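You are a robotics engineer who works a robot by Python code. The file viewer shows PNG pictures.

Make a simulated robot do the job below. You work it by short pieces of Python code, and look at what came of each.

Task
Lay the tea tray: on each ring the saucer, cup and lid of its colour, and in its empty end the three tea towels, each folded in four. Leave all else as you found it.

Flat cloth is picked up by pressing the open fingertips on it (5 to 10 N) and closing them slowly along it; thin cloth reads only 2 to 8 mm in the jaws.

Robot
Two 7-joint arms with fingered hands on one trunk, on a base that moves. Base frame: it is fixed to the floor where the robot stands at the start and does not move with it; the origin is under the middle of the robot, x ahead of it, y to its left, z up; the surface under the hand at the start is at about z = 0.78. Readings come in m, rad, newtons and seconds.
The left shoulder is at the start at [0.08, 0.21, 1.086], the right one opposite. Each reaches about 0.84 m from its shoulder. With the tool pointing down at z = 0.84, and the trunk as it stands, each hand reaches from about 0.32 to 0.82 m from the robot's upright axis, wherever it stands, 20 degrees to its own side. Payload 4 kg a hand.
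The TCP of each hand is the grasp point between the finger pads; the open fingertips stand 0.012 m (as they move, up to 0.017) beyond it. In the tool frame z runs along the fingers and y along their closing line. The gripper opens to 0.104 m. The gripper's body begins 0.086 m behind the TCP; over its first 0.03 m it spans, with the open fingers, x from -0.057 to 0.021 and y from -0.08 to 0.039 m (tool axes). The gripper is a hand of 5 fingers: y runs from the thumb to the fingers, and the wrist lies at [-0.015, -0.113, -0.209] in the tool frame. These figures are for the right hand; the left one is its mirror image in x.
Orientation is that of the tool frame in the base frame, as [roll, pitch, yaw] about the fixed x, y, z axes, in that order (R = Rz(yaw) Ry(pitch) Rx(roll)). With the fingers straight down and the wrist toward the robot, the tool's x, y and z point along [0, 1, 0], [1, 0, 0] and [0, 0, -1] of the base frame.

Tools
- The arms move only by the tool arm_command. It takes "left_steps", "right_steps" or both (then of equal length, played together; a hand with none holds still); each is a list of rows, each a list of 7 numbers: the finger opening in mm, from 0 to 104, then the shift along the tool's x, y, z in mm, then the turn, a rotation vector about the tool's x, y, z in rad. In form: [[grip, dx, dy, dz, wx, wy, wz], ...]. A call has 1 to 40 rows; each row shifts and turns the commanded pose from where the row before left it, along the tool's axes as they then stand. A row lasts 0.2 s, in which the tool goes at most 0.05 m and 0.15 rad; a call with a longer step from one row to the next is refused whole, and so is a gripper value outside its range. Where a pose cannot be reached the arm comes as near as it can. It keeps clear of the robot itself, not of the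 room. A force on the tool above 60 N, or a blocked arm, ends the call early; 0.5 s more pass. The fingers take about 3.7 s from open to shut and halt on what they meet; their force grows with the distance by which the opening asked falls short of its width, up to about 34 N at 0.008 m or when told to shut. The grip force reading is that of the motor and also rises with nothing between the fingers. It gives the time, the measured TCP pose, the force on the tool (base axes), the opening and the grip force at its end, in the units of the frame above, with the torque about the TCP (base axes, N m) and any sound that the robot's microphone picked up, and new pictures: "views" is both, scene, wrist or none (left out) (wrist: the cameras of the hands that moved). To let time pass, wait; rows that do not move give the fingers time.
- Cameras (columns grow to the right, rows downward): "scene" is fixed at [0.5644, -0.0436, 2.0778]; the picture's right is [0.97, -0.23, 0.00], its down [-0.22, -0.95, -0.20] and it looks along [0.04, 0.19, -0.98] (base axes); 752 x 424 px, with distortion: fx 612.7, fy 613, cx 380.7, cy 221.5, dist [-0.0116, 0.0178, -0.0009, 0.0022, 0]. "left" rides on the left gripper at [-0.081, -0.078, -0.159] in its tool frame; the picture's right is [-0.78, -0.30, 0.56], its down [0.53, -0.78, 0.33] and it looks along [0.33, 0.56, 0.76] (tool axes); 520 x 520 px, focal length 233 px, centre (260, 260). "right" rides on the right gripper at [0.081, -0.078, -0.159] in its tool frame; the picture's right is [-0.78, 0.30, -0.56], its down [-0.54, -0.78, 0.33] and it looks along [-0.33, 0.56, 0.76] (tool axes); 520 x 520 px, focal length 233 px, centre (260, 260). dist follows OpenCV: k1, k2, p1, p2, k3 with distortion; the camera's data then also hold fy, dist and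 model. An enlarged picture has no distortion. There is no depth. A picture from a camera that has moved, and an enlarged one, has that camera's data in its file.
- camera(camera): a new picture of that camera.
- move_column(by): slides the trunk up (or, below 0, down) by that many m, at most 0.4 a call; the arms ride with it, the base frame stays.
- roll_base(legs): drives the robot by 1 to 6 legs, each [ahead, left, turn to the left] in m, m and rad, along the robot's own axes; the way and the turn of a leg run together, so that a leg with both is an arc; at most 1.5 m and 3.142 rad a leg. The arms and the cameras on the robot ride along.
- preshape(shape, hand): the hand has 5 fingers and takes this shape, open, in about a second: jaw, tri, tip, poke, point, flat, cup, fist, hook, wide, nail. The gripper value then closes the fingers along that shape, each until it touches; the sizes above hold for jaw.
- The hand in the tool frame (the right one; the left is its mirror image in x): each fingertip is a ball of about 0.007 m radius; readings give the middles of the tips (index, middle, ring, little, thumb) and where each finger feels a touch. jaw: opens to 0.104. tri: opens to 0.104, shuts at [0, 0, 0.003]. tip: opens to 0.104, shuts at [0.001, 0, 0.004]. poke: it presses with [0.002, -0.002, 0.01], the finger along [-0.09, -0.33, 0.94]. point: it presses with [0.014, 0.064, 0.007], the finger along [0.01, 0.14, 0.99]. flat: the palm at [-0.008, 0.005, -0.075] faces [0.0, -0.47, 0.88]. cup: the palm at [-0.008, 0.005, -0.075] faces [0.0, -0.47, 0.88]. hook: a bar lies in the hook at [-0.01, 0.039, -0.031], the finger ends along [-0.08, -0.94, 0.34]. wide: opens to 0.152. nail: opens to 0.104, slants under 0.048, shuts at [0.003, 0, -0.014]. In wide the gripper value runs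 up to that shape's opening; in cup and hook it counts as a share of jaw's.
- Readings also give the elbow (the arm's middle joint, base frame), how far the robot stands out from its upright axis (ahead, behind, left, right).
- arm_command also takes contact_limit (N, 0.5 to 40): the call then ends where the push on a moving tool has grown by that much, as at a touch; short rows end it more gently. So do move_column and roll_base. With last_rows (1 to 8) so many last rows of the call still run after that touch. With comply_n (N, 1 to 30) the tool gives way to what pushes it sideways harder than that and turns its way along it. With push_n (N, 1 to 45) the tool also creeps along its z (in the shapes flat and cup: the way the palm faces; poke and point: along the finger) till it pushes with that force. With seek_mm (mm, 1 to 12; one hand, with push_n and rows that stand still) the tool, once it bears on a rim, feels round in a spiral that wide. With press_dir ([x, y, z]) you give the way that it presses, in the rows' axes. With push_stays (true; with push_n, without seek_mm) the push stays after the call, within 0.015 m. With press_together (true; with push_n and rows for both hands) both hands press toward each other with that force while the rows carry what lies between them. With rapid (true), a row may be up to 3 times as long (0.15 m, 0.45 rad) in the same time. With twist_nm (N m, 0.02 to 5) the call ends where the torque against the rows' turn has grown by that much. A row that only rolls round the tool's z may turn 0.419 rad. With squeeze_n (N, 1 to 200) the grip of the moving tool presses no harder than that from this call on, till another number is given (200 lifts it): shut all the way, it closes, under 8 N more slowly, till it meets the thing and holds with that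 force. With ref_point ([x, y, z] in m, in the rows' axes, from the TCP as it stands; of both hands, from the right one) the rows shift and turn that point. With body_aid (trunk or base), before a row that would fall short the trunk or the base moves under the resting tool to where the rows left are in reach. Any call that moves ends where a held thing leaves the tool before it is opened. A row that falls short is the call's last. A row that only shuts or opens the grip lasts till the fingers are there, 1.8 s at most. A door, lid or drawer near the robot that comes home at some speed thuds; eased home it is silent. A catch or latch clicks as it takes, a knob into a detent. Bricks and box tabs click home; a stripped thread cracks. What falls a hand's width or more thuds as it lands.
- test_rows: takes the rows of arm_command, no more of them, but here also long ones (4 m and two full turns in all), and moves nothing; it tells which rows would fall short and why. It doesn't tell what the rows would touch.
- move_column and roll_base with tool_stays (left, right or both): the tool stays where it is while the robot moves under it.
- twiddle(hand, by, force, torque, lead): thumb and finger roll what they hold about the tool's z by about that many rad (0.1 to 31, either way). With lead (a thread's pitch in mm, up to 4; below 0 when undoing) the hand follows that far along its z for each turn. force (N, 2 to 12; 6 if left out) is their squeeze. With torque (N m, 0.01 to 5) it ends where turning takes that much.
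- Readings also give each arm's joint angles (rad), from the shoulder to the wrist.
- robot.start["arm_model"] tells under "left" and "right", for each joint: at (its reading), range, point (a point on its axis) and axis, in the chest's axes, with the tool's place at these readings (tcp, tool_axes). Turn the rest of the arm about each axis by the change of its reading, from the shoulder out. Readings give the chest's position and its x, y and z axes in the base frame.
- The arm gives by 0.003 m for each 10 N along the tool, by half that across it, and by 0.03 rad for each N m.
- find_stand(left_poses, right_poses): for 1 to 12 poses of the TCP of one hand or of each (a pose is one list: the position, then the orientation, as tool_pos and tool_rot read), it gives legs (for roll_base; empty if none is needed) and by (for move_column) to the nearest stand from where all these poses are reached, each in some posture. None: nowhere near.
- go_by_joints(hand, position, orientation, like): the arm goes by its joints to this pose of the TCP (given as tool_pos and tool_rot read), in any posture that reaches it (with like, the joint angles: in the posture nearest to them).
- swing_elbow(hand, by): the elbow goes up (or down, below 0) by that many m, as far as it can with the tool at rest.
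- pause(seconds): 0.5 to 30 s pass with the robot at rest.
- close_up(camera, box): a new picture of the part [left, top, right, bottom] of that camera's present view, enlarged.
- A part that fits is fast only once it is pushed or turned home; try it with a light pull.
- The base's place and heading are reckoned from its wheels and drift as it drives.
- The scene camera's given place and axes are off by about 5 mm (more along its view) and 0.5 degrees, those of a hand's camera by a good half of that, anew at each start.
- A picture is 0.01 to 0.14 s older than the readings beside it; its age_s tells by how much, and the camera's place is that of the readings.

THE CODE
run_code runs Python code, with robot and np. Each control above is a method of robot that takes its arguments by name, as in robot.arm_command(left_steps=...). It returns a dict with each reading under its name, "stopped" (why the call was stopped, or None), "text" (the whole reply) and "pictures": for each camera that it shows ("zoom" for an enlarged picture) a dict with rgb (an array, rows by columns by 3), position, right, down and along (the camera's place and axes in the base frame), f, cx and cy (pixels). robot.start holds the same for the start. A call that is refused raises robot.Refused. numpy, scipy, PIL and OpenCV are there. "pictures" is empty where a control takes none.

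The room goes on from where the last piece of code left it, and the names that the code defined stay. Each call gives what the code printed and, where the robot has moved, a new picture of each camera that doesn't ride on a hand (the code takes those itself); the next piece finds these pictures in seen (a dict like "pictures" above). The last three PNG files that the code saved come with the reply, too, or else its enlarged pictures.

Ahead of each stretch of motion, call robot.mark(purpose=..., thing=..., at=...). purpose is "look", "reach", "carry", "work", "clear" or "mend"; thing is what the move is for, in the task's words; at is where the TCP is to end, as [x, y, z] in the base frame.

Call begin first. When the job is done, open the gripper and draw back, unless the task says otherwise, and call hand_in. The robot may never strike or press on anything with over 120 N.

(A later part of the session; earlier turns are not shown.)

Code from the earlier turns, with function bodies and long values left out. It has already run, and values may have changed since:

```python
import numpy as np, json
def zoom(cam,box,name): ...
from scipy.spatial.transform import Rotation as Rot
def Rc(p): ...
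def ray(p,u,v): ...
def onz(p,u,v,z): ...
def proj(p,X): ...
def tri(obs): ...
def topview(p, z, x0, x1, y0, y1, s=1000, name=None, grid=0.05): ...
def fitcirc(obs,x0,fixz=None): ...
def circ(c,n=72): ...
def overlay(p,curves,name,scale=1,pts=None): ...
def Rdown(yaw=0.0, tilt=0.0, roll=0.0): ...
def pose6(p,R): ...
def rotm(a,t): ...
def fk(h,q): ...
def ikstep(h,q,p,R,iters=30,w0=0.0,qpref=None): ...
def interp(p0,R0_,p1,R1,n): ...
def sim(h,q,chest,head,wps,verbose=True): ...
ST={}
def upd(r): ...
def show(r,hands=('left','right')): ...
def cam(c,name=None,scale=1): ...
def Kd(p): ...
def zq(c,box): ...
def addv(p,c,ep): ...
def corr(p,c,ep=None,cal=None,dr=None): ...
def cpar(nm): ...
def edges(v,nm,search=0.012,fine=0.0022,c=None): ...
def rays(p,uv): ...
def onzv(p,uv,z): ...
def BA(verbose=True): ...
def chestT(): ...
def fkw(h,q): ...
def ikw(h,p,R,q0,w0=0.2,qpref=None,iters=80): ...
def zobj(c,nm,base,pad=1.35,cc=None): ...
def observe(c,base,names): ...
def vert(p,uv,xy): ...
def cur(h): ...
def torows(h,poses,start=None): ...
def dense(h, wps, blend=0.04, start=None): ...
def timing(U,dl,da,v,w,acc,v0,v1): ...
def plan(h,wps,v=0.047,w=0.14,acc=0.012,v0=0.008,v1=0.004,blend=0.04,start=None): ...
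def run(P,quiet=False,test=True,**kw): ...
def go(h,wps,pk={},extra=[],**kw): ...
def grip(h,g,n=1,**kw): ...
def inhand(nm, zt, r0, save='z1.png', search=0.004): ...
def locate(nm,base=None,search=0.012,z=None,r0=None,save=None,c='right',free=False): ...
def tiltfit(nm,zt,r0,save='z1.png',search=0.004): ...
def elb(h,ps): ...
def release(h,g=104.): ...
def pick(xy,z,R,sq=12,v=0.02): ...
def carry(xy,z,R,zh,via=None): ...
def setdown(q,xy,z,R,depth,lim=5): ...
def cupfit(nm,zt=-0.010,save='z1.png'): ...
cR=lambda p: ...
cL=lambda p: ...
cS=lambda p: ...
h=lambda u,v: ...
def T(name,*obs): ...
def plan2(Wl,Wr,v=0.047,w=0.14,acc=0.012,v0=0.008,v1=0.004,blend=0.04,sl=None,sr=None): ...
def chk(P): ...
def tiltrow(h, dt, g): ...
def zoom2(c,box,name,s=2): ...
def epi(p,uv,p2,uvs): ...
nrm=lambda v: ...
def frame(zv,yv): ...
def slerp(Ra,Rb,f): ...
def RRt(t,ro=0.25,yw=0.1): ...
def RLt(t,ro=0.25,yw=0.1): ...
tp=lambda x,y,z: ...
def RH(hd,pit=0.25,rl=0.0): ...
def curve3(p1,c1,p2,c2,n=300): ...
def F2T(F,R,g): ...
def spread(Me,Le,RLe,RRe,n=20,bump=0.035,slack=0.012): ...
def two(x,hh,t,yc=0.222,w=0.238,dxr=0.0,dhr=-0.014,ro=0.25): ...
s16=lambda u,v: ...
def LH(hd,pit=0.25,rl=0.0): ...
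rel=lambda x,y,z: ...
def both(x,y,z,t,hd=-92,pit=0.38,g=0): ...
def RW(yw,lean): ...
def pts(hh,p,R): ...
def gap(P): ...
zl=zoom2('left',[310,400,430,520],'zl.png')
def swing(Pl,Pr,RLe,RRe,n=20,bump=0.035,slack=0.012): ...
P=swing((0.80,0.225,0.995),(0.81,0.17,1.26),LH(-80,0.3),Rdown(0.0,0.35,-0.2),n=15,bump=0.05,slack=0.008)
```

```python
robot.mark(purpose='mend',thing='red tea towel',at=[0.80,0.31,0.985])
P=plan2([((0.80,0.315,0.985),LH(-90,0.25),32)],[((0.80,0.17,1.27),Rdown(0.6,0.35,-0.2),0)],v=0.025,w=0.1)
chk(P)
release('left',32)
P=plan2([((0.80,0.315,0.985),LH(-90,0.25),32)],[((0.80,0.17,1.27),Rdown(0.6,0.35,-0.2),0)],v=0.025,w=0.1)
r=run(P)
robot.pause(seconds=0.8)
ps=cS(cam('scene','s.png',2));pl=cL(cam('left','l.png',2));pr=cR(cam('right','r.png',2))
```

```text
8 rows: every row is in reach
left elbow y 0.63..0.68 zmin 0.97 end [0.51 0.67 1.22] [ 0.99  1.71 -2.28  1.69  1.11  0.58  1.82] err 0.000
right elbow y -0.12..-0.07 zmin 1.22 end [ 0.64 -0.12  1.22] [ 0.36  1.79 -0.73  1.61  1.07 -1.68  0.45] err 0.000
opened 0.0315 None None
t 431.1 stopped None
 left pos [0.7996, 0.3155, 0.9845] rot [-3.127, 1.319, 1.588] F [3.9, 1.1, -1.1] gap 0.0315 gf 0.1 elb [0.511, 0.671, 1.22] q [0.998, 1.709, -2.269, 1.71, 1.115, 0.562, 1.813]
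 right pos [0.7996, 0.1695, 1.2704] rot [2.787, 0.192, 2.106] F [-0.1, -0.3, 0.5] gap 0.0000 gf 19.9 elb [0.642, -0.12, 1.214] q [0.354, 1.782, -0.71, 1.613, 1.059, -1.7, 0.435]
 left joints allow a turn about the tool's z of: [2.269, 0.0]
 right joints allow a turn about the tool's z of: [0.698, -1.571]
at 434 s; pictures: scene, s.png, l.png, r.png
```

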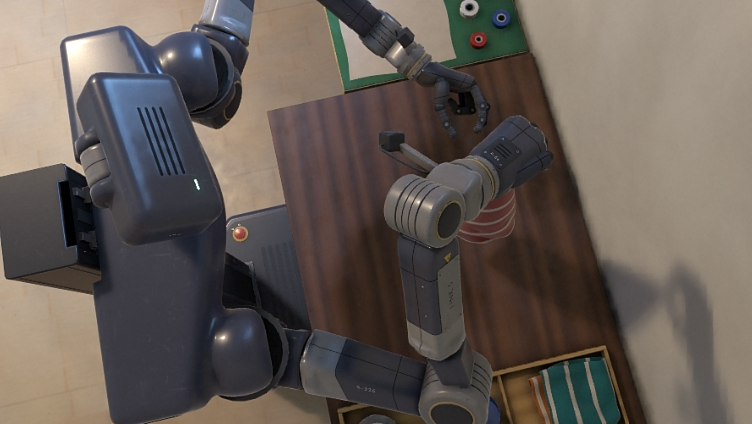

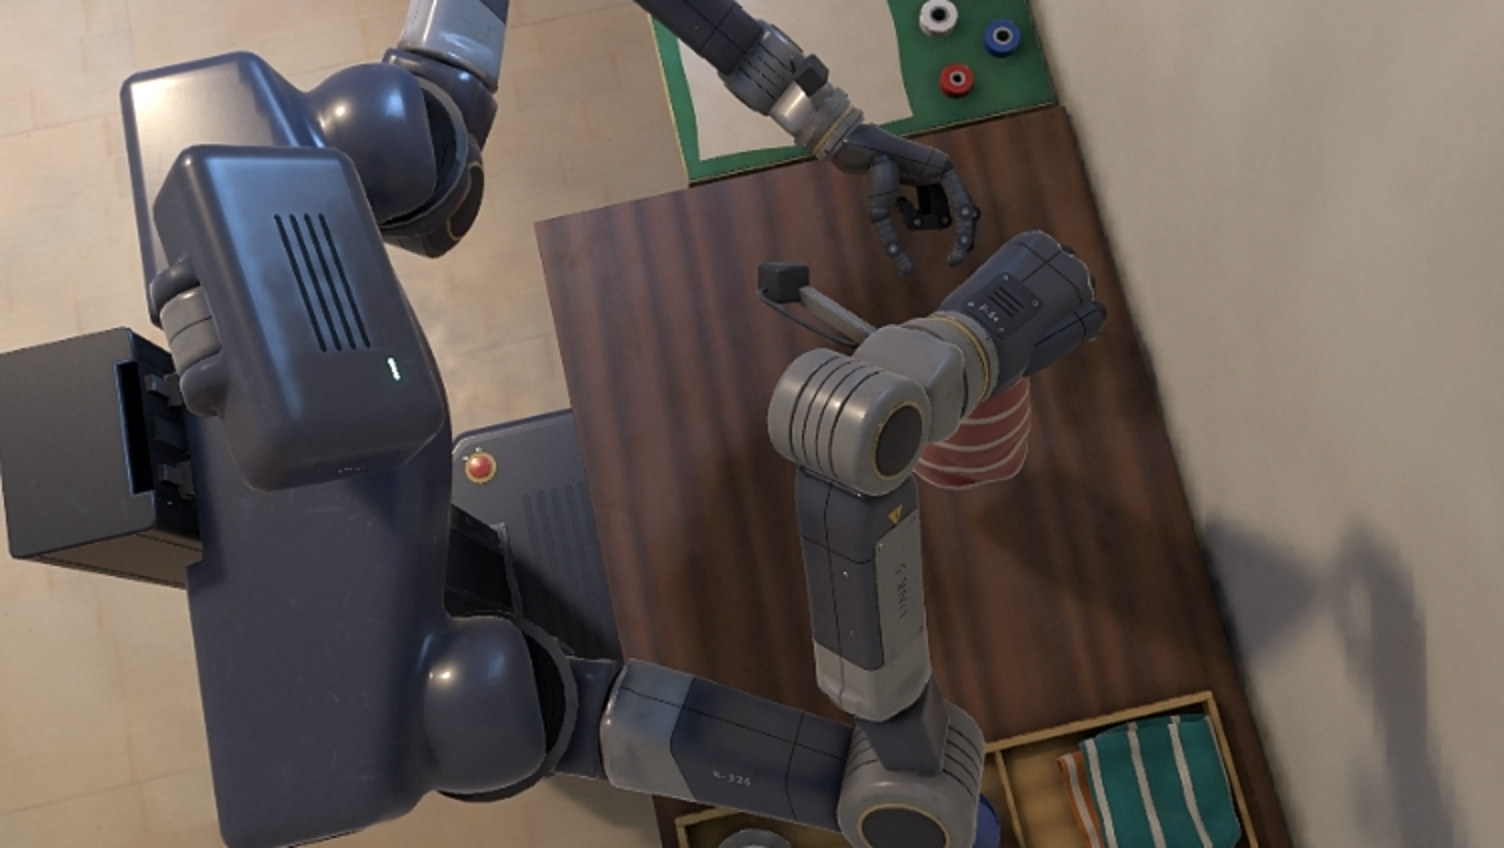

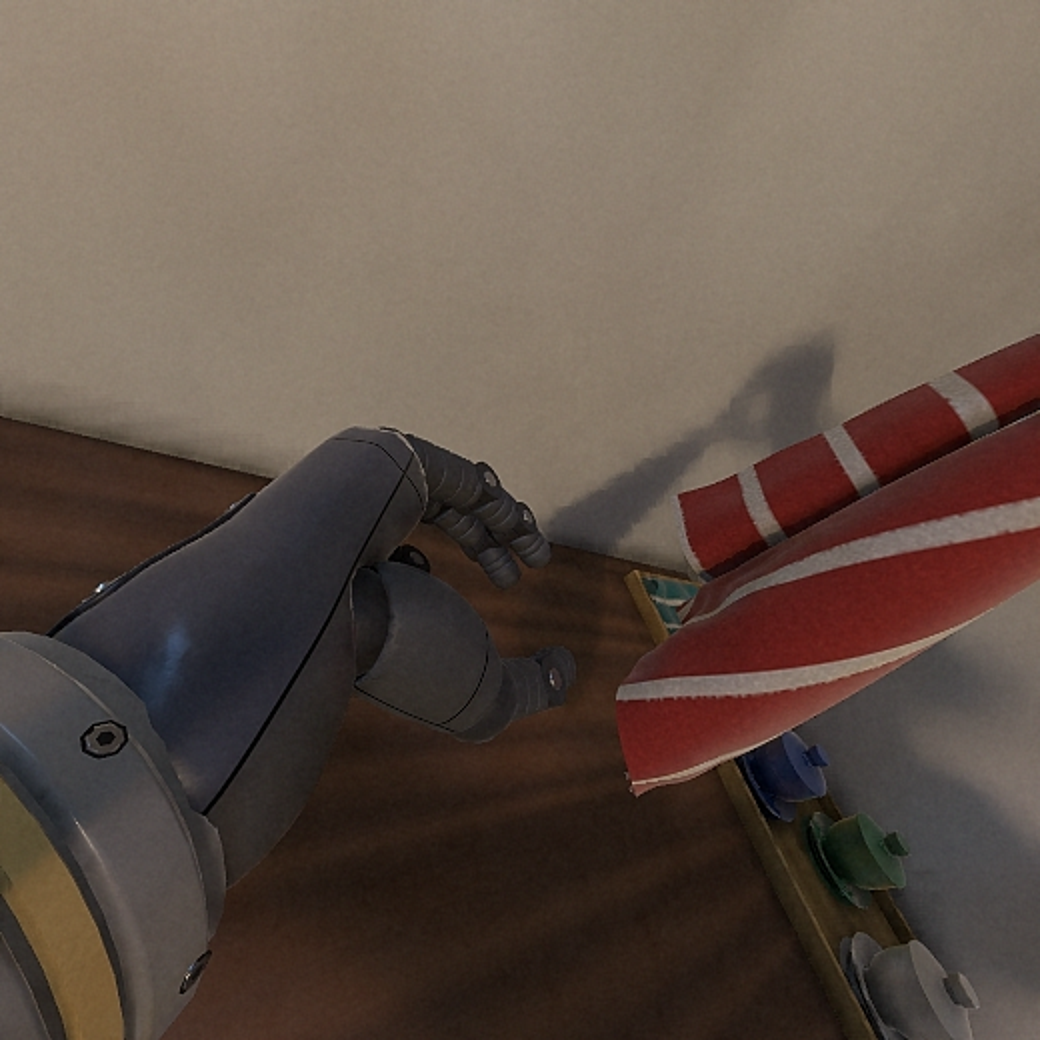

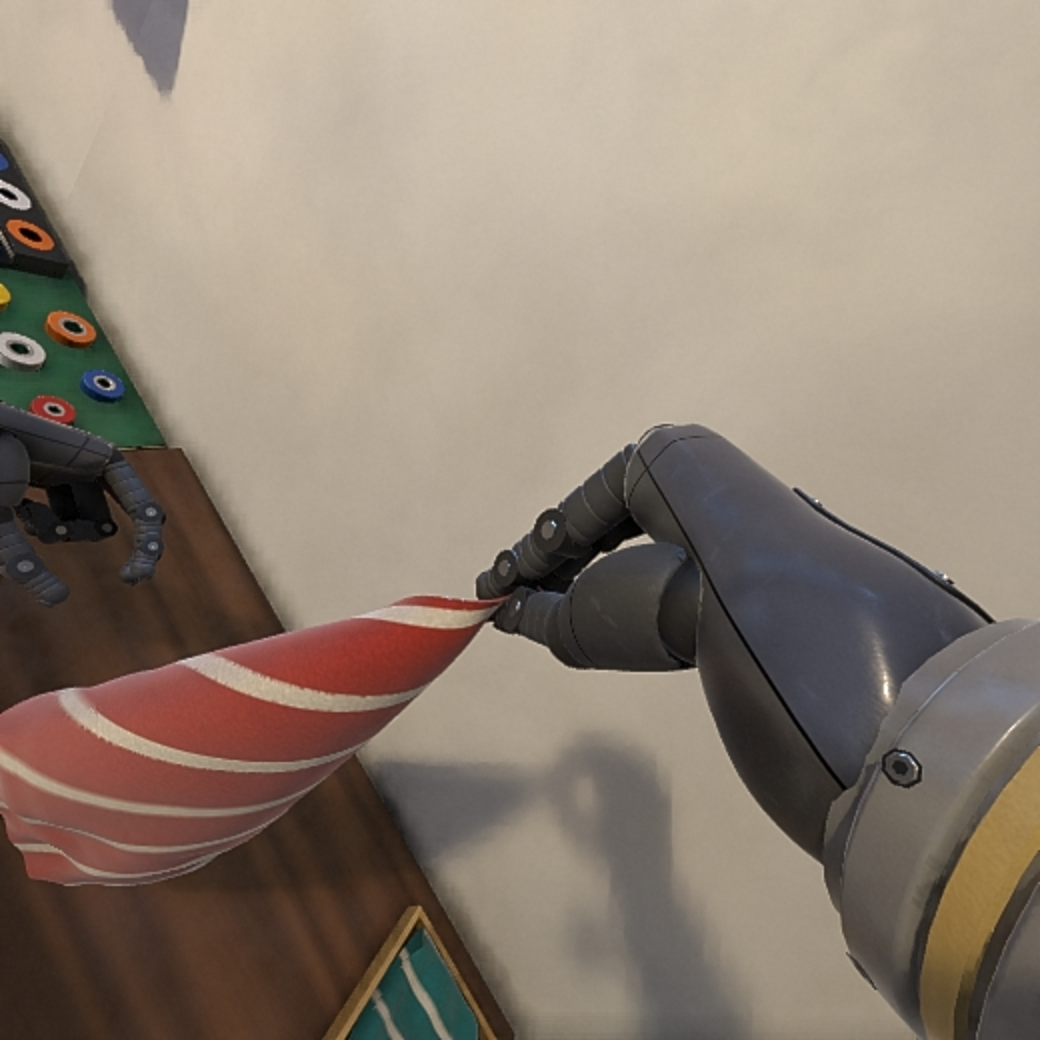

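```python
zl=zoom2('left',[295,225,475,405],'zl.png');zl2=zoom2('left',[305,260,395,350],'zl2.png');zr=zoom2('right',[0,270,200,470],'zr.png')
print(zl['position'],zr['position'])
```

```text
[0.72612457 0.44858473 1.10196826] [0.63766084 0.18963709 1.37490902]
at 435 s; pictures: zl.png, zl2.png, zr.png
```

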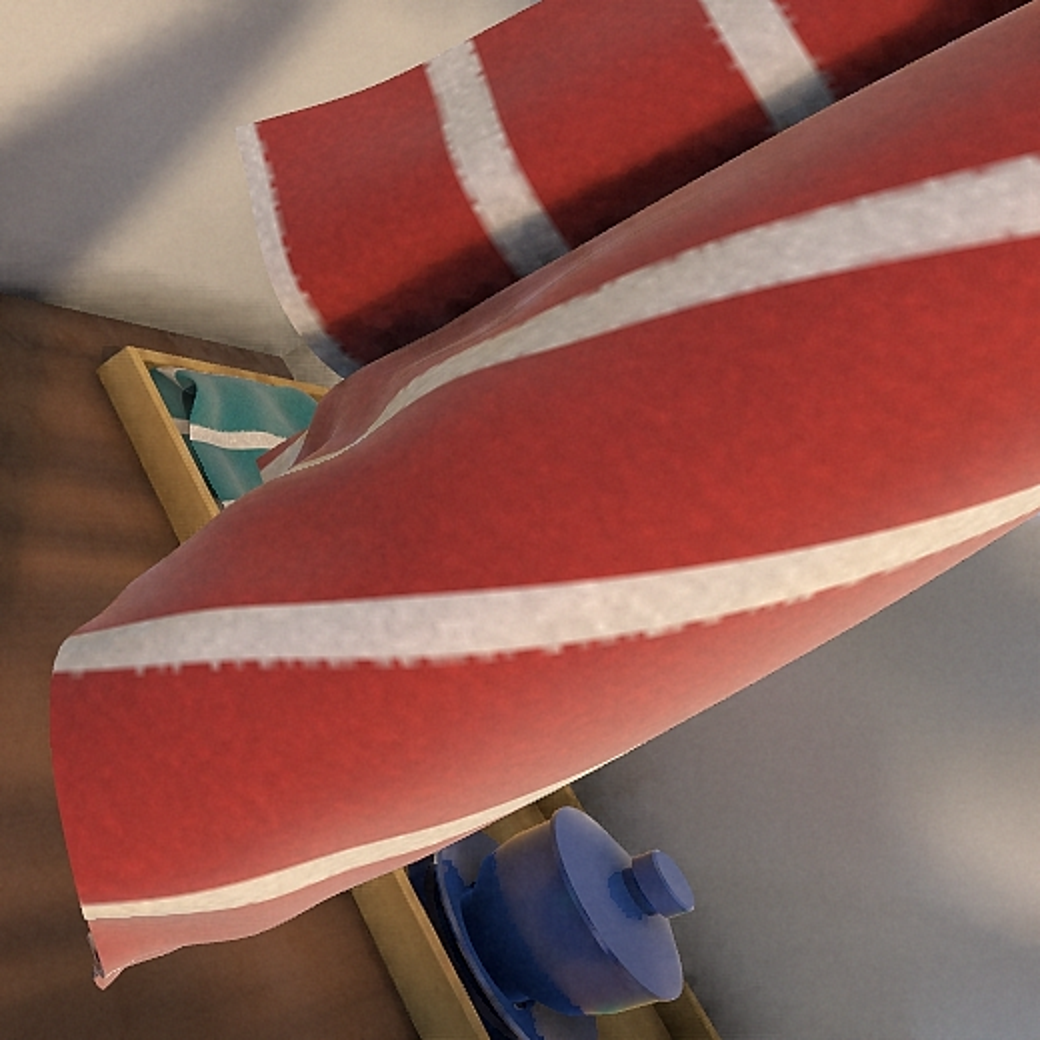

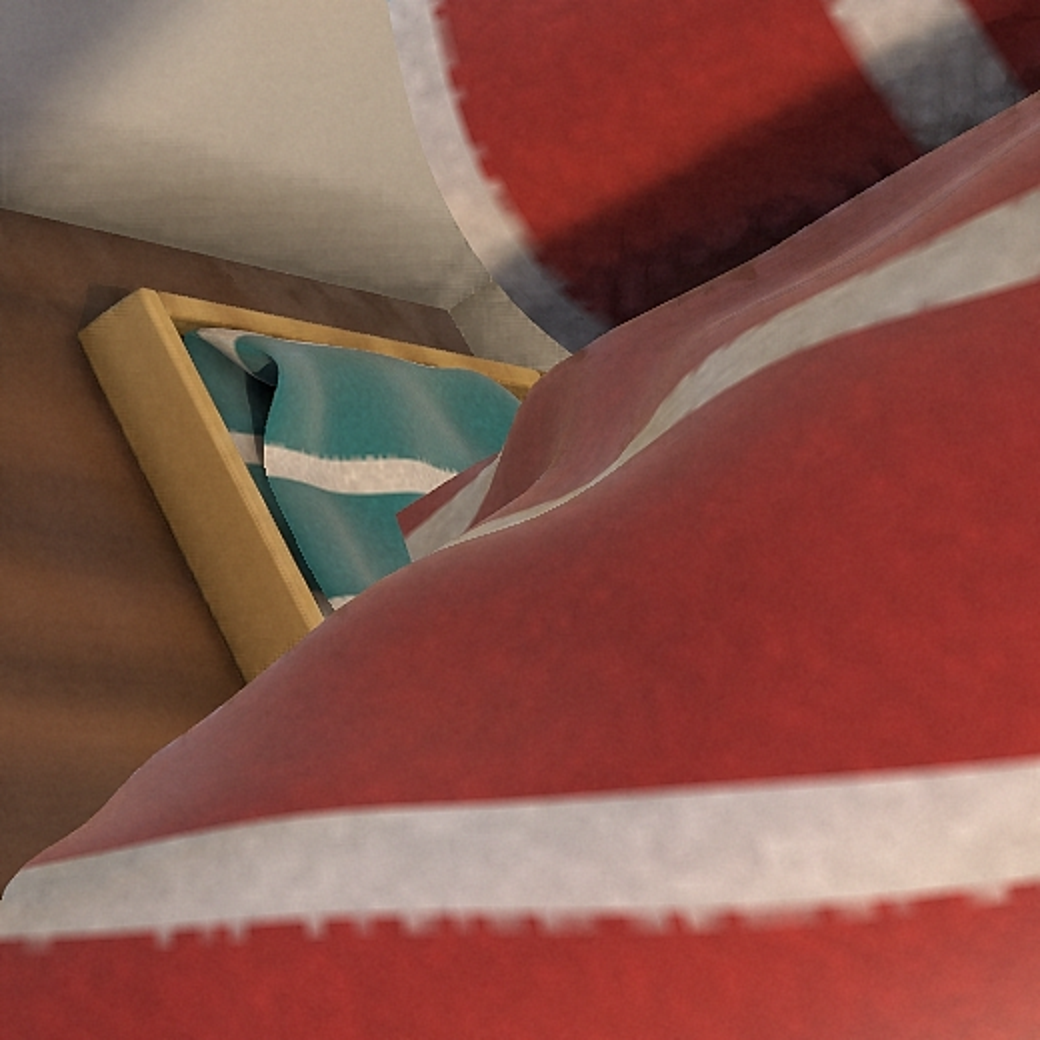

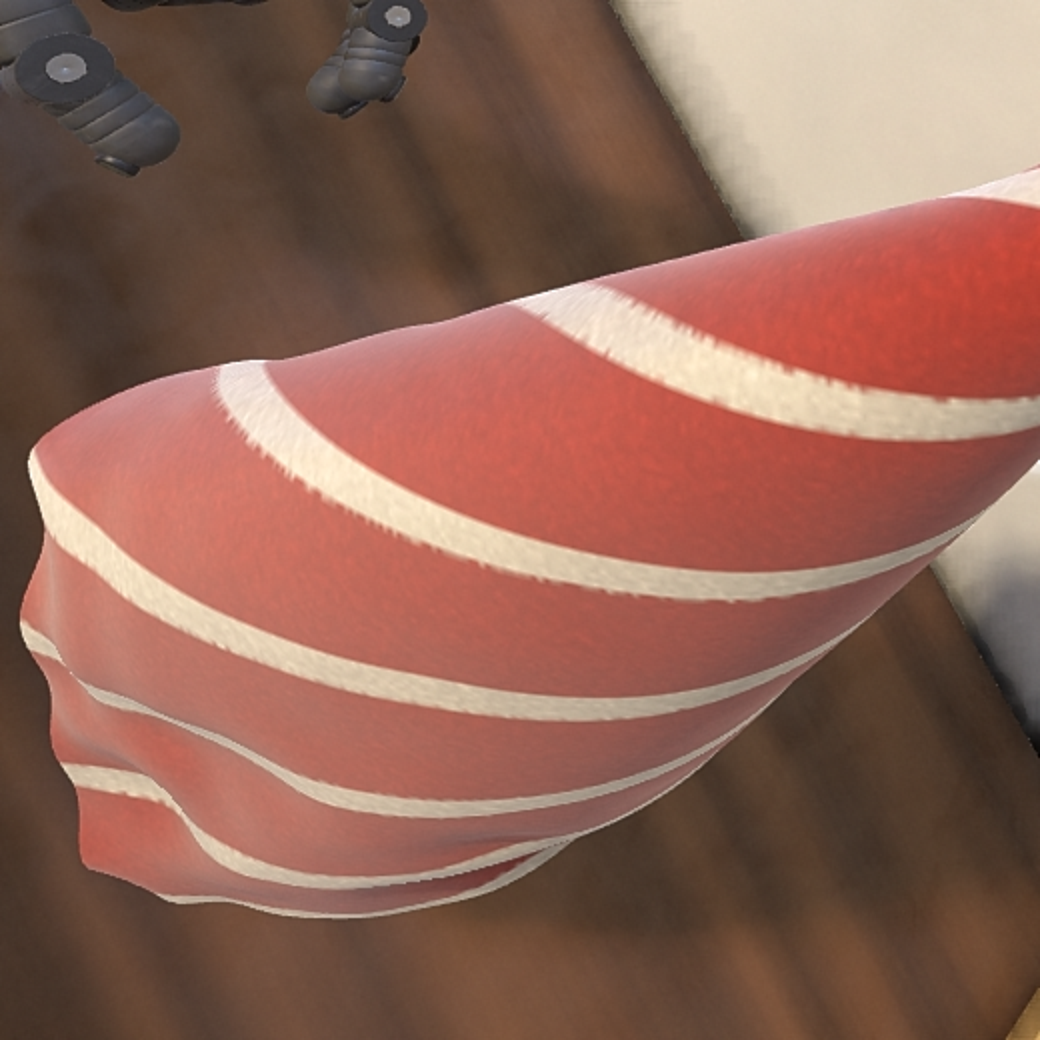

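```python
from scipy.optimize import least_squares
pr_,Rr_=cur('right');pin=pr_+Rr_[:,2]*0.004
zl3=zoom2('left',[330,130,520,320],'zl3.png')
rays=[ray(zl,*h(237,128)),ray(zl,*h(450,53)),ray(pl,*h(832,430)),ray(pl,*h(940,378))]
def f(t):
    X=[o+r_*a for (o,r_),a in zip(rays,t)]
    return [(np.linalg.norm(X[0]-X[1])-0.0435)*3,(np.linalg.norm(X[1]-X[2])-0.045)*3,(np.linalg.norm(X[2]-X[3])-0.045)*3,
            np.linalg.norm(X[0]-pin)-0.251,np.linalg.norm(X[1]-pin)-0.208,np.linalg.norm(X[2]-pin)-0.164,np.linalg.norm(X[3]-pin)-0.120]
s=least_squares(f,[0.27]*4);print([ (o+r_*a).round(4) for (o,r_),a in zip(rays,s.x)],np.round(s.fun,4))
o,r_=ray(zl2,*h(397,515))
for t in np.arange(0.28,0.40,0.02):print((o+r_*t).round(3),np.linalg.norm(o+r_*t-pin).round(3))
def RF(r,t,yw=0.0): return Rot.from_euler('y',-t).as_matrix()@Rot.from_euler('z',yw).as_matrix()@frame([0,np.sin(r),-np.cos(r)],[-1,0,0])
for r,yw in ((0.9,0),(0.9,-0.4),(1.2,-0.3),(0.7,-0.3)):
    W=[((0.74,0.13,1.22),Rdown(1.7,0.2,0.1),0),((0.64,0.10,1.15),RF(r,0.1,yw),0),((0.68,0.10,1.09),RF(r,0.15,yw),0),((0.80,0.10,0.94),RF(r,0.3,yw),0),((0.65,0.10,0.815),RF(r,0.6,yw),0)]
    ps=plan('right',W,v=0.05,w=0.15)
    print(r,yw);chk({'right':ps})
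```

```text
[array([0.8586, 0.2154, 1.0269]), array([0.8569, 0.1893, 1.0616]), array([0.8432, 0.1928, 1.104 ]), array([0.8372, 0.1833, 1.1479])] [-0.     -0.0009  0.0008 -0.0001  0.0055  0.0056  0.0049]
[0.806 0.204 0.992] 0.277
[0.811 0.186 0.984] 0.284
[0.817 0.169 0.976] 0.291
[0.823 0.151 0.968] 0.3
[0.828 0.134 0.96 ] 0.31
[0.834 0.116 0.952] 0.32
0.9 0
32 rows: right hand would fall short: row 29, 30, 31, 32 (row 29: joint 7 at its end (1 is at the shoulder); short by 0.039 m and 0.052 rad; another posture of the arm reaches the last pose; with body_aid the robot looks for a place from which the rows are in reach)
right elbow y -0.22..-0.11 zmin 0.94 end [ 0.41 -0.22  0.95] [ 1.28  0.78 -1.66  1.8   1.49 -1.52 -2.98] err 0.051
0.9 -0.4
30 rows: right hand would fall short: row 28, 29, 30 (row 28: joint 7 at its end (1 is at the shoulder); short by 0.015 m and 0.017 rad; another posture of the arm reaches the last pose; with body_aid the robot looks for a place from which the rows are in reach)
right elbow y -0.16..0.02 zmin 0.87 end [0.34 0.02 0.87] [ 1.05 -0.08 -0.68  1.88  0.93 -1.99 -2.98] err 0.129
1.2 -0.3
32 rows: right hand would fall short: row 27, 28, 29, 30, 31, 32 (row 27: joint 6, 7 at its end (1 is at the shoulder); short by 0.03 m and 0.052 rad; another posture of the arm reaches the last pose; with body_aid the robot looks for a place from which the rows are in reach)
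right elbow y -0.14..-0.04 zmin 0.87 end [ 0.35 -0.04  0.87] [ 1.59  0.13 -1.31  1.65  1.26 -1.98 -2.98] err 0.190
0.7 -0.3
30 rows: every row is in reach
right elbow y -0.18..-0.06 zmin 0.87 end [ 0.34 -0.08  0.87] [ 1.7   0.24 -1.68  1.96  1.01 -1.78 -2.98] err 0.013
at 435 s; pictures: scene, zl3.png
```

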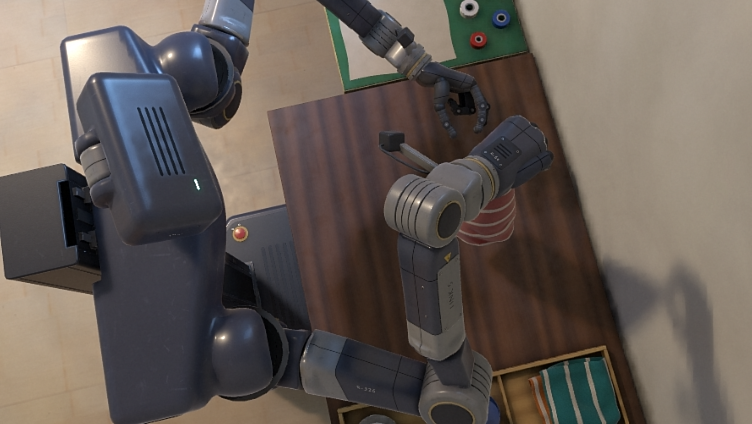

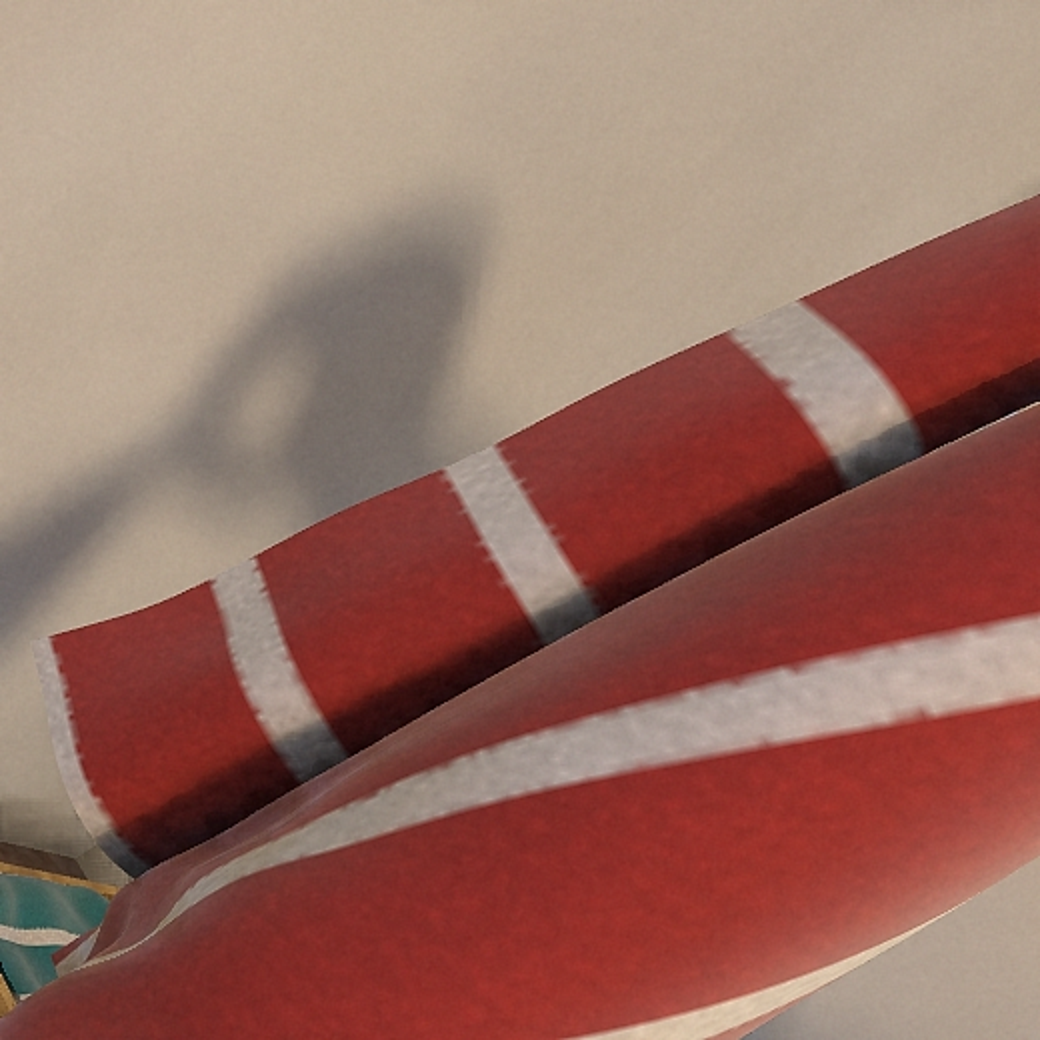

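```python
def RG(t,tp): return Rot.from_euler('y',-(t+np.pi/2)).as_matrix()@Rdown(np.pi/2,tp)
def links(hh,ps):
    q=np.array(ST[hh+'_joint angles']);out=[]
    for p,R,g in ps:
        q,e,P=ikw(hh,p,R,q,iters=12);out.append((P[3],p+R@np.array([-0.015 if hh=='right' else 0.015,-0.113,-0.209]),p+R@np.array([0.081 if hh=='right' else -0.081,-0.078,-0.159]),q.copy(),e))
    return out
for t0,tp in ((-0.2,1.1),(0.0,1.1),(-0.4,1.2),(-0.3,0.9)):
    yr=0.16
    W=[((0.84,yr,1.135),RG(t0,tp),0),((0.78,yr,1.09),RG(t0,tp),0),((0.625,yr,0.94),RG(t0-0.2,tp-0.1),0),((0.69,yr,0.90),RG(-0.7,0.8),0),((0.775,yr,0.81),RG(-1.05,0.5),0)]
    print(t0,tp)
    rows=[];ps=plan('right',W,v=0.05,w=0.15);chk({'right':ps})
    L=links('right',ps)
    for i in range(len(L)-1,10,-3):print('  ',i,ps[i][0].round(2),'E',L[i][0].round(2),'W',L[i][1].round(2),'C',L[i][2].round(2),L[i][3].round(2),round(L[i][4],3))
```

```text
-0.2 1.1
28 rows: every row is in reach
right elbow y -0.17..-0.00 zmin 0.86 end [ 0.43 -0.08  0.88] [ 0.73  0.36 -0.85  1.43  1.43 -1.29 -1.91] err 0.000
   27 [0.78 0.16 0.81] E [ 0.43 -0.08  0.88] W [ 0.72 -0.04  0.93] C [0.65 0.02 0.86] [ 0.73  0.36 -0.85  1.43  1.43 -1.29 -1.91] 0.0
   24 [0.74 0.16 0.85] E [ 0.4  -0.06  0.87] W [ 0.69 -0.05  0.94] C [0.63 0.   0.86] [ 0.84  0.24 -0.82  1.58  1.48 -1.43 -2.05] 0.0
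   21 [0.66 0.16 0.92] E [ 0.35 -0.01  0.86] W [ 0.63 -0.07  0.96] C [ 0.58 -0.01  0.87] [ 0.98  0.03 -0.74  1.79  1.61 -1.77 -2.34] 0.0
   18 [0.69 0.16 1.  ] E [ 0.42 -0.08  0.88] W [ 0.69 -0.08  1.02] C [ 0.65 -0.02  0.93] [ 0.81  0.36 -0.72  1.74  1.91 -1.66 -2.4 ] 0.0
   15 [0.8  0.16 1.1 ] E [ 0.55 -0.13  0.96] W [ 0.81 -0.08  1.12] C [ 0.78 -0.02  1.02] [ 0.52  0.87 -0.59  1.34  2.12 -1.58 -2.45] 0.0
   12 [0.83 0.16 1.16] E [ 0.57 -0.13  0.98] W [ 0.79 -0.07  1.17] C [ 0.76 -0.01  1.08] [ 0.53  0.96 -0.59  1.42  2.05 -1.32 -2.11] 0.0
0.0 1.1
30 rows: every row is in reach
right elbow y -0.18..0.00 zmin 0.86 end [ 0.43 -0.09  0.88] [ 0.77  0.38 -0.92  1.43  1.46 -1.27 -1.9 ] err 0.000
   29 [0.78 0.16 0.81] E [ 0.43 -0.09  0.88] W [ 0.72 -0.04  0.93] C [0.65 0.02 0.86] [ 0.77  0.38 -0.92  1.43  1.46 -1.27 -1.9 ] 0.0
   26 [0.74 0.16 0.85] E [ 0.4  -0.07  0.87] W [ 0.69 -0.05  0.94] C [0.63 0.   0.86] [ 0.9   0.26 -0.9   1.58  1.5  -1.41 -2.05] 0.0
   23 [0.67 0.16 0.91] E [ 0.36 -0.01  0.86] W [ 0.64 -0.07  0.95] C [ 0.59 -0.01  0.87] [ 1.05  0.04 -0.83  1.78  1.59 -1.74 -2.37] 0.0
   20 [0.65 0.16 0.96] E [ 0.36 -0.03  0.87] W [ 0.64 -0.08  0.98] C [ 0.62 -0.02  0.89] [ 1.03  0.1  -0.82  1.83  1.75 -1.83 -2.63] 0.0
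   17 [0.76 0.16 1.07] E [ 0.51 -0.13  0.93] W [ 0.76 -0.08  1.08] C [ 0.75 -0.02  0.99] [ 0.66  0.7  -0.7   1.53  2.06 -1.57 -2.62] 0.0
   14 [0.83 0.16 1.15] E [ 0.58 -0.14  0.99] W [ 0.82 -0.08  1.16] C [ 0.81 -0.01  1.06] [ 0.51  1.   -0.61  1.3   2.14 -1.47 -2.51] 0.0
   11 [0.83 0.16 1.17] E [ 0.55 -0.15  0.98] W [ 0.75 -0.06  1.19] C [0.73 0.01 1.1 ] [ 0.62  0.95 -0.68  1.62  1.93 -1.09 -1.93] 0.0
-0.4 1.2
27 rows: every row is in reach
right elbow y -0.17..-0.02 zmin 0.86 end [ 0.43 -0.07  0.88] [ 0.65  0.34 -0.72  1.43  1.38 -1.33 -1.92] err 0.000
   26 [0.78 0.16 0.81] E [ 0.43 -0.07  0.88] W [ 0.72 -0.04  0.93] C [0.65 0.02 0.86] [ 0.65  0.34 -0.72  1.43  1.38 -1.33 -1.92] 0.0
   23 [0.74 0.16 0.85] E [ 0.4  -0.05  0.87] W [ 0.69 -0.05  0.94] C [0.63 0.   0.86] [ 0.74  0.22 -0.69  1.58  1.45 -1.47 -2.06] 0.0
   20 [0.66 0.16 0.92] E [ 0.36 -0.02  0.86] W [ 0.64 -0.08  0.95] C [ 0.59 -0.02  0.87] [ 0.85  0.06 -0.62  1.74  1.68 -1.8  -2.26] 0.0
   17 [0.7  0.16 1.02] E [ 0.46 -0.09  0.89] W [ 0.73 -0.08  1.02] C [ 0.67 -0.02  0.94] [ 0.65  0.46 -0.6   1.59  2.01 -1.7  -2.24] 0.0
   14 [0.81 0.16 1.12] E [ 0.58 -0.11  0.98] W [ 0.85 -0.08  1.12] C [ 0.8  -0.02  1.03] [ 0.41  0.96 -0.5   1.13  2.18 -1.68 -2.32] 0.0
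   11 [0.83 0.16 1.16] E [ 0.57 -0.12  0.98] W [ 0.8  -0.07  1.17] C [ 0.75 -0.    1.1 ] [ 0.48  0.96 -0.52  1.38  2.05 -1.34 -1.9 ] 0.0
-0.3 0.9
26 rows: every row is in reach
right elbow y -0.18..0.03 zmin 0.87 end [ 0.43 -0.1   0.88] [ 0.81  0.41 -0.98  1.43  1.48 -1.24 -1.9 ] err 0.000
   25 [0.78 0.16 0.81] E [ 0.43 -0.1   0.88] W [ 0.72 -0.04  0.93] C [0.65 0.02 0.86] [ 0.81  0.41 -0.98  1.43  1.48 -1.24 -1.9 ] 0.0
   22 [0.74 0.16 0.85] E [ 0.4  -0.07  0.87] W [ 0.69 -0.05  0.94] C [0.63 0.   0.86] [ 0.95  0.28 -0.98  1.57  1.52 -1.38 -2.05] 0.0
   19 [0.65 0.16 0.93] E [0.34 0.03 0.87] W [ 0.6  -0.07  0.97] C [ 0.56 -0.01  0.89] [ 1.14 -0.1  -0.82  1.93  1.5  -1.81 -2.29] 0.0
   16 [0.72 0.16 1.03] E [ 0.44 -0.1   0.89] W [ 0.68 -0.07  1.06] C [ 0.65 -0.01  0.97] [ 0.85  0.45 -0.79  1.84  1.84 -1.45 -2.19] 0.0
   13 [0.83 0.16 1.13] E [ 0.56 -0.14  0.97] W [ 0.79 -0.07  1.16] C [ 0.77 -0.01  1.06] [ 0.56  0.94 -0.64  1.43  2.04 -1.36 -2.23] 0.0
at 435 s; pictures: scene
```

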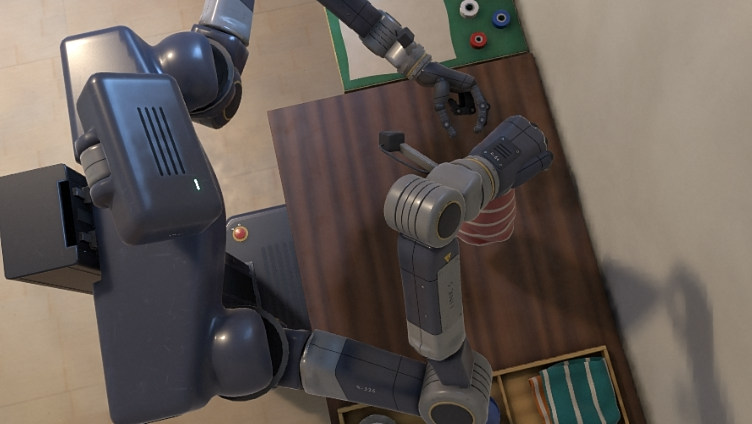

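```python
print([ (j['range']) for j in robot.start['arm_model']['right']['joints']] if 'joints' in robot.start['arm_model']['right'] else robot.start['arm_model']['right'].keys())
rng=np.random.default_rng(0)
for p,R in (((0.84,0.16,1.135),RG(-0.3,1.0)),((0.65,0.16,0.94),RG(-0.5,0.9)),((0.79,0.16,0.81),RG(-1.05,0.5))):
    out=[]
    for q2 in np.linspace(0.2,2.2,9):
        q0=np.array([0.8,q2,-0.8-0.3*q2,1.5,1.8,-1.2,-2.2+0.3*q2])
        q,e,P=ikw('right',np.array(p),R,q0,iters=60)
        if e<0.003: out.append((P[3].round(2),q.round(2)))
    print(p)
    for o in out:print('  ',*o)
```

```text
dict_keys(['at', 'range', 'point', 'axis', 'slides', 'tcp', 'tool_axes'])
(0.84, 0.16, 1.135)
   [ 0.58 -0.14  1.  ] [ 0.53  1.04 -0.67  1.25  2.18 -1.44 -2.35]
   [ 0.58 -0.15  1.  ] [ 0.54  1.04 -0.69  1.25  2.19 -1.43 -2.35]
   [ 0.58 -0.15  1.  ] [ 0.55  1.05 -0.72  1.25  2.22 -1.42 -2.36]
   [ 0.58 -0.16  1.01] [ 0.58  1.07 -0.77  1.25  2.26 -1.4  -2.38]
   [ 0.58 -0.17  1.01] [ 0.6   1.09 -0.83  1.25  2.31 -1.37 -2.4 ]
   [ 0.58 -0.17  1.02] [ 0.63  1.12 -0.89  1.25  2.36 -1.35 -2.42]
   [ 0.57 -0.18  1.03] [ 0.65  1.15 -0.94  1.25  2.41 -1.32 -2.45]
   [ 0.57 -0.19  1.04] [ 0.67  1.18 -1.    1.25  2.47 -1.3  -2.48]
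   [ 0.57 -0.19  1.05] [ 0.69  1.2  -1.04  1.25  2.51 -1.28 -2.5 ]
(0.65, 0.16, 0.94)
   [ 0.35 -0.    0.86] [ 1.07  0.   -0.81  1.87  1.63 -1.8  -2.34]
   [ 0.35 -0.    0.86] [ 1.26  0.   -1.    1.87  1.63 -1.8  -2.34]
   [ 0.35 -0.    0.86] [ 1.46  0.   -1.2   1.87  1.63 -1.8  -2.34]
   [ 0.35 -0.01  0.87] [ 1.77  0.02 -1.52  1.87  1.65 -1.78 -2.34]
   [ 0.34 -0.09  0.88] [ 1.72  0.3  -1.68  1.87  1.85 -1.51 -2.39]
   [ 0.34 -0.14  0.9 ] [ 1.66  0.46 -1.74  1.87  1.97 -1.36 -2.44]
   [ 0.34 -0.17  0.92] [ 1.62  0.57 -1.79  1.87  2.08 -1.25 -2.49]
   [ 0.35 -0.19  0.93] [ 1.58  0.65 -1.82  1.87  2.15 -1.18 -2.54]
   [ 0.35 -0.21  0.94] [ 1.56  0.71 -1.85  1.87  2.21 -1.13 -2.58]
(0.79, 0.16, 0.81)
   [ 0.45 -0.1   0.89] [ 0.74  0.45 -0.94  1.37  1.51 -1.23 -1.91]
   [ 0.45 -0.11  0.9 ] [ 0.8   0.49 -1.04  1.37  1.57 -1.18 -1.91]
   [ 0.45 -0.13  0.9 ] [ 0.85  0.54 -1.15  1.37  1.63 -1.13 -1.91]
   [ 0.46 -0.14  0.91] [ 0.89  0.59 -1.26  1.37  1.71 -1.07 -1.92]
   [ 0.46 -0.16  0.92] [ 0.92  0.66 -1.37  1.37  1.8  -1.   -1.93]
   [ 0.47 -0.18  0.94] [ 0.93  0.72 -1.46  1.37  1.89 -0.94 -1.96]
   [ 0.48 -0.19  0.95] [ 0.94  0.78 -1.54  1.37  1.98 -0.88 -1.98]
   [ 0.49 -0.2   0.96] [ 0.94  0.83 -1.6   1.37  2.06 -0.84 -2.01]
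   [ 0.49 -0.2   0.97] [ 0.94  0.87 -1.64  1.37  2.13 -0.81 -2.04]
at 435 s; pictures: none, as the robot has not moved
```

```python
for pos in [(0.72,0.16,1.27),(0.68,0.16,1.27),(0.68,0.20,1.27),(0.65,0.18,1.27)]:
  for yw in (2.3,2.5,2.7):
    P={'right':plan('right',[(pos,Rdown(yw,0.35,-0.2),0)])}
    t=robot.test_rows(right_steps=torows('right',P['right']))['text']
    print(pos,yw,len(P['right']),t[:130].replace('\n',' '))
```

```text
(0.72, 0.16, 1.27) 2.3 15 every row is in reach right fingertips at the last pose, as now bent (base frame): [[0.712, 0.155, 1.265], [0.725, 0.168, 1.269], 
(0.72, 0.16, 1.27) 2.5 17 every row is in reach right fingertips at the last pose, as now bent (base frame): [[0.713, 0.153, 1.265], [0.724, 0.169, 1.269], 
(0.72, 0.16, 1.27) 2.7 18 right hand would fall short: row 15, 16, 17 (row 15: joint 6 at its end (1 is at the shoulder); short by 0.002 m and 0.052 rad; th
(0.68, 0.16, 1.27) 2.3 15 every row is in reach right fingertips at the last pose, as now bent (base frame): [[0.672, 0.155, 1.265], [0.685, 0.168, 1.269], 
(0.68, 0.16, 1.27) 2.5 17 every row is in reach right fingertips at the last pose, as now bent (base frame): [[0.673, 0.153, 1.265], [0.684, 0.169, 1.269], 
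(0.68, 0.16, 1.27) 2.7 18 right hand would fall short: row 17 (row 17: joint 6 at its end (1 is at the shoulder); short by 0.004 m and 0.07 rad; the last po
(0.68, 0.2, 1.27) 2.3 15 every row is in reach right fingertips at the last pose, as now bent (base frame): [[0.672, 0.195, 1.265], [0.685, 0.208, 1.269], 
(0.68, 0.2, 1.27) 2.5 17 every row is in reach right fingertips at the last pose, as now bent (base frame): [[0.673, 0.193, 1.265], [0.684, 0.209, 1.269], 
(0.68, 0.2, 1.27) 2.7 18 every row is in reach right fingertips at the last pose, as now bent (base frame): [[0.675, 0.192, 1.265], [0.682, 0.209, 1.269], 
(0.65, 0.18, 1.27) 2.3 15 every row is in reach right fingertips at the last pose, as now bent (base frame): [[0.642, 0.175, 1.265], [0.655, 0.188, 1.269], 
(0.65, 0.18, 1.27) 2.5 17 every row is in reach right fingertips at the last pose, as now bent (base frame): [[0.643, 0.173, 1.266], [0.653, 0.189, 1.269], 
(0.65, 0.18, 1.27) 2.7 18 every row is in reach right fingertips at the last pose, as now bent (base frame): [[0.645, 0.172, 1.265], [0.652, 0.189, 1.269],
at 435 s; pictures: scene
```

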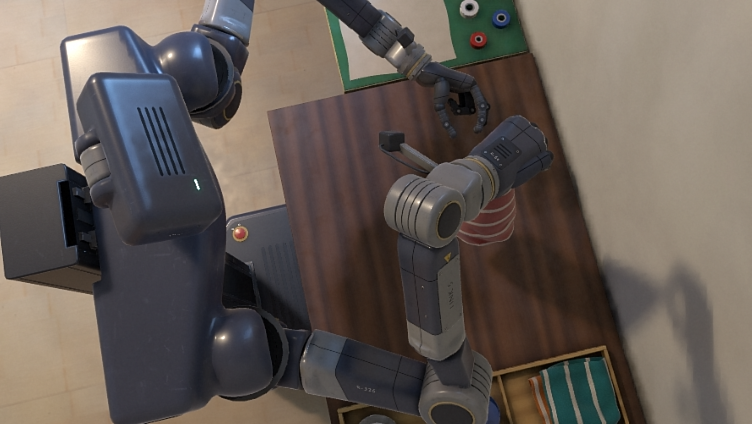

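```python
P=plan2([((0.775,0.315,0.975),LH(-116,0.22),30)],[((0.71,0.17,1.27),Rdown(2.45,0.35,-0.2),0)],v=0.04,w=0.14)
chk(P);print(gap(P))
robot.mark(purpose='mend',thing='red tea towel',at=[0.775,0.315,0.975])
r=run(P)
robot.pause(seconds=0.8)
ps=cS(cam('scene','s.png',2));pl=cL(cam('left','l.png',2));pr=cR(cam('right','r.png',2))
```

```text
16 rows: every row is in reach
left elbow y 0.62..0.67 zmin 1.22 end [0.57 0.62 1.23] [ 0.74  1.73 -2.48  1.32  0.75  1.12  2.2 ] err 0.000
right elbow y -0.13..-0.08 zmin 1.16 end [ 0.65 -0.1   1.22] [ 0.26  1.81 -0.81  0.84  2.42 -1.99 -1.2 ] err 0.015
0.3212273039600638
t 438.2 stopped None
 left pos [0.7757, 0.315, 0.9752] rot [3.141, 1.349, 1.12] F [4.5, 2.8, 0.1] gap 0.0306 gf 0.1 elb [0.546, 0.653, 1.192] q [0.866, 1.618, -2.251, 1.333, 0.457, 1.011, 2.351]
 right pos [0.7108, 0.1705, 1.2704] rot [2.782, 0.19, -2.334] F [-0.3, 0.7, 0.6] gap 0.0000 gf 19.4 elb [0.645, -0.102, 1.231] q [0.288, 1.831, -0.862, 0.855, 2.473, -2.004, -1.218]
 left joints allow a turn about the tool's z of: [1.396, -0.175]
 right joints allow a turn about the tool's z of: [0.698, 0.0]
at 441 s; pictures: scene, s.png, l.png, r.png
```

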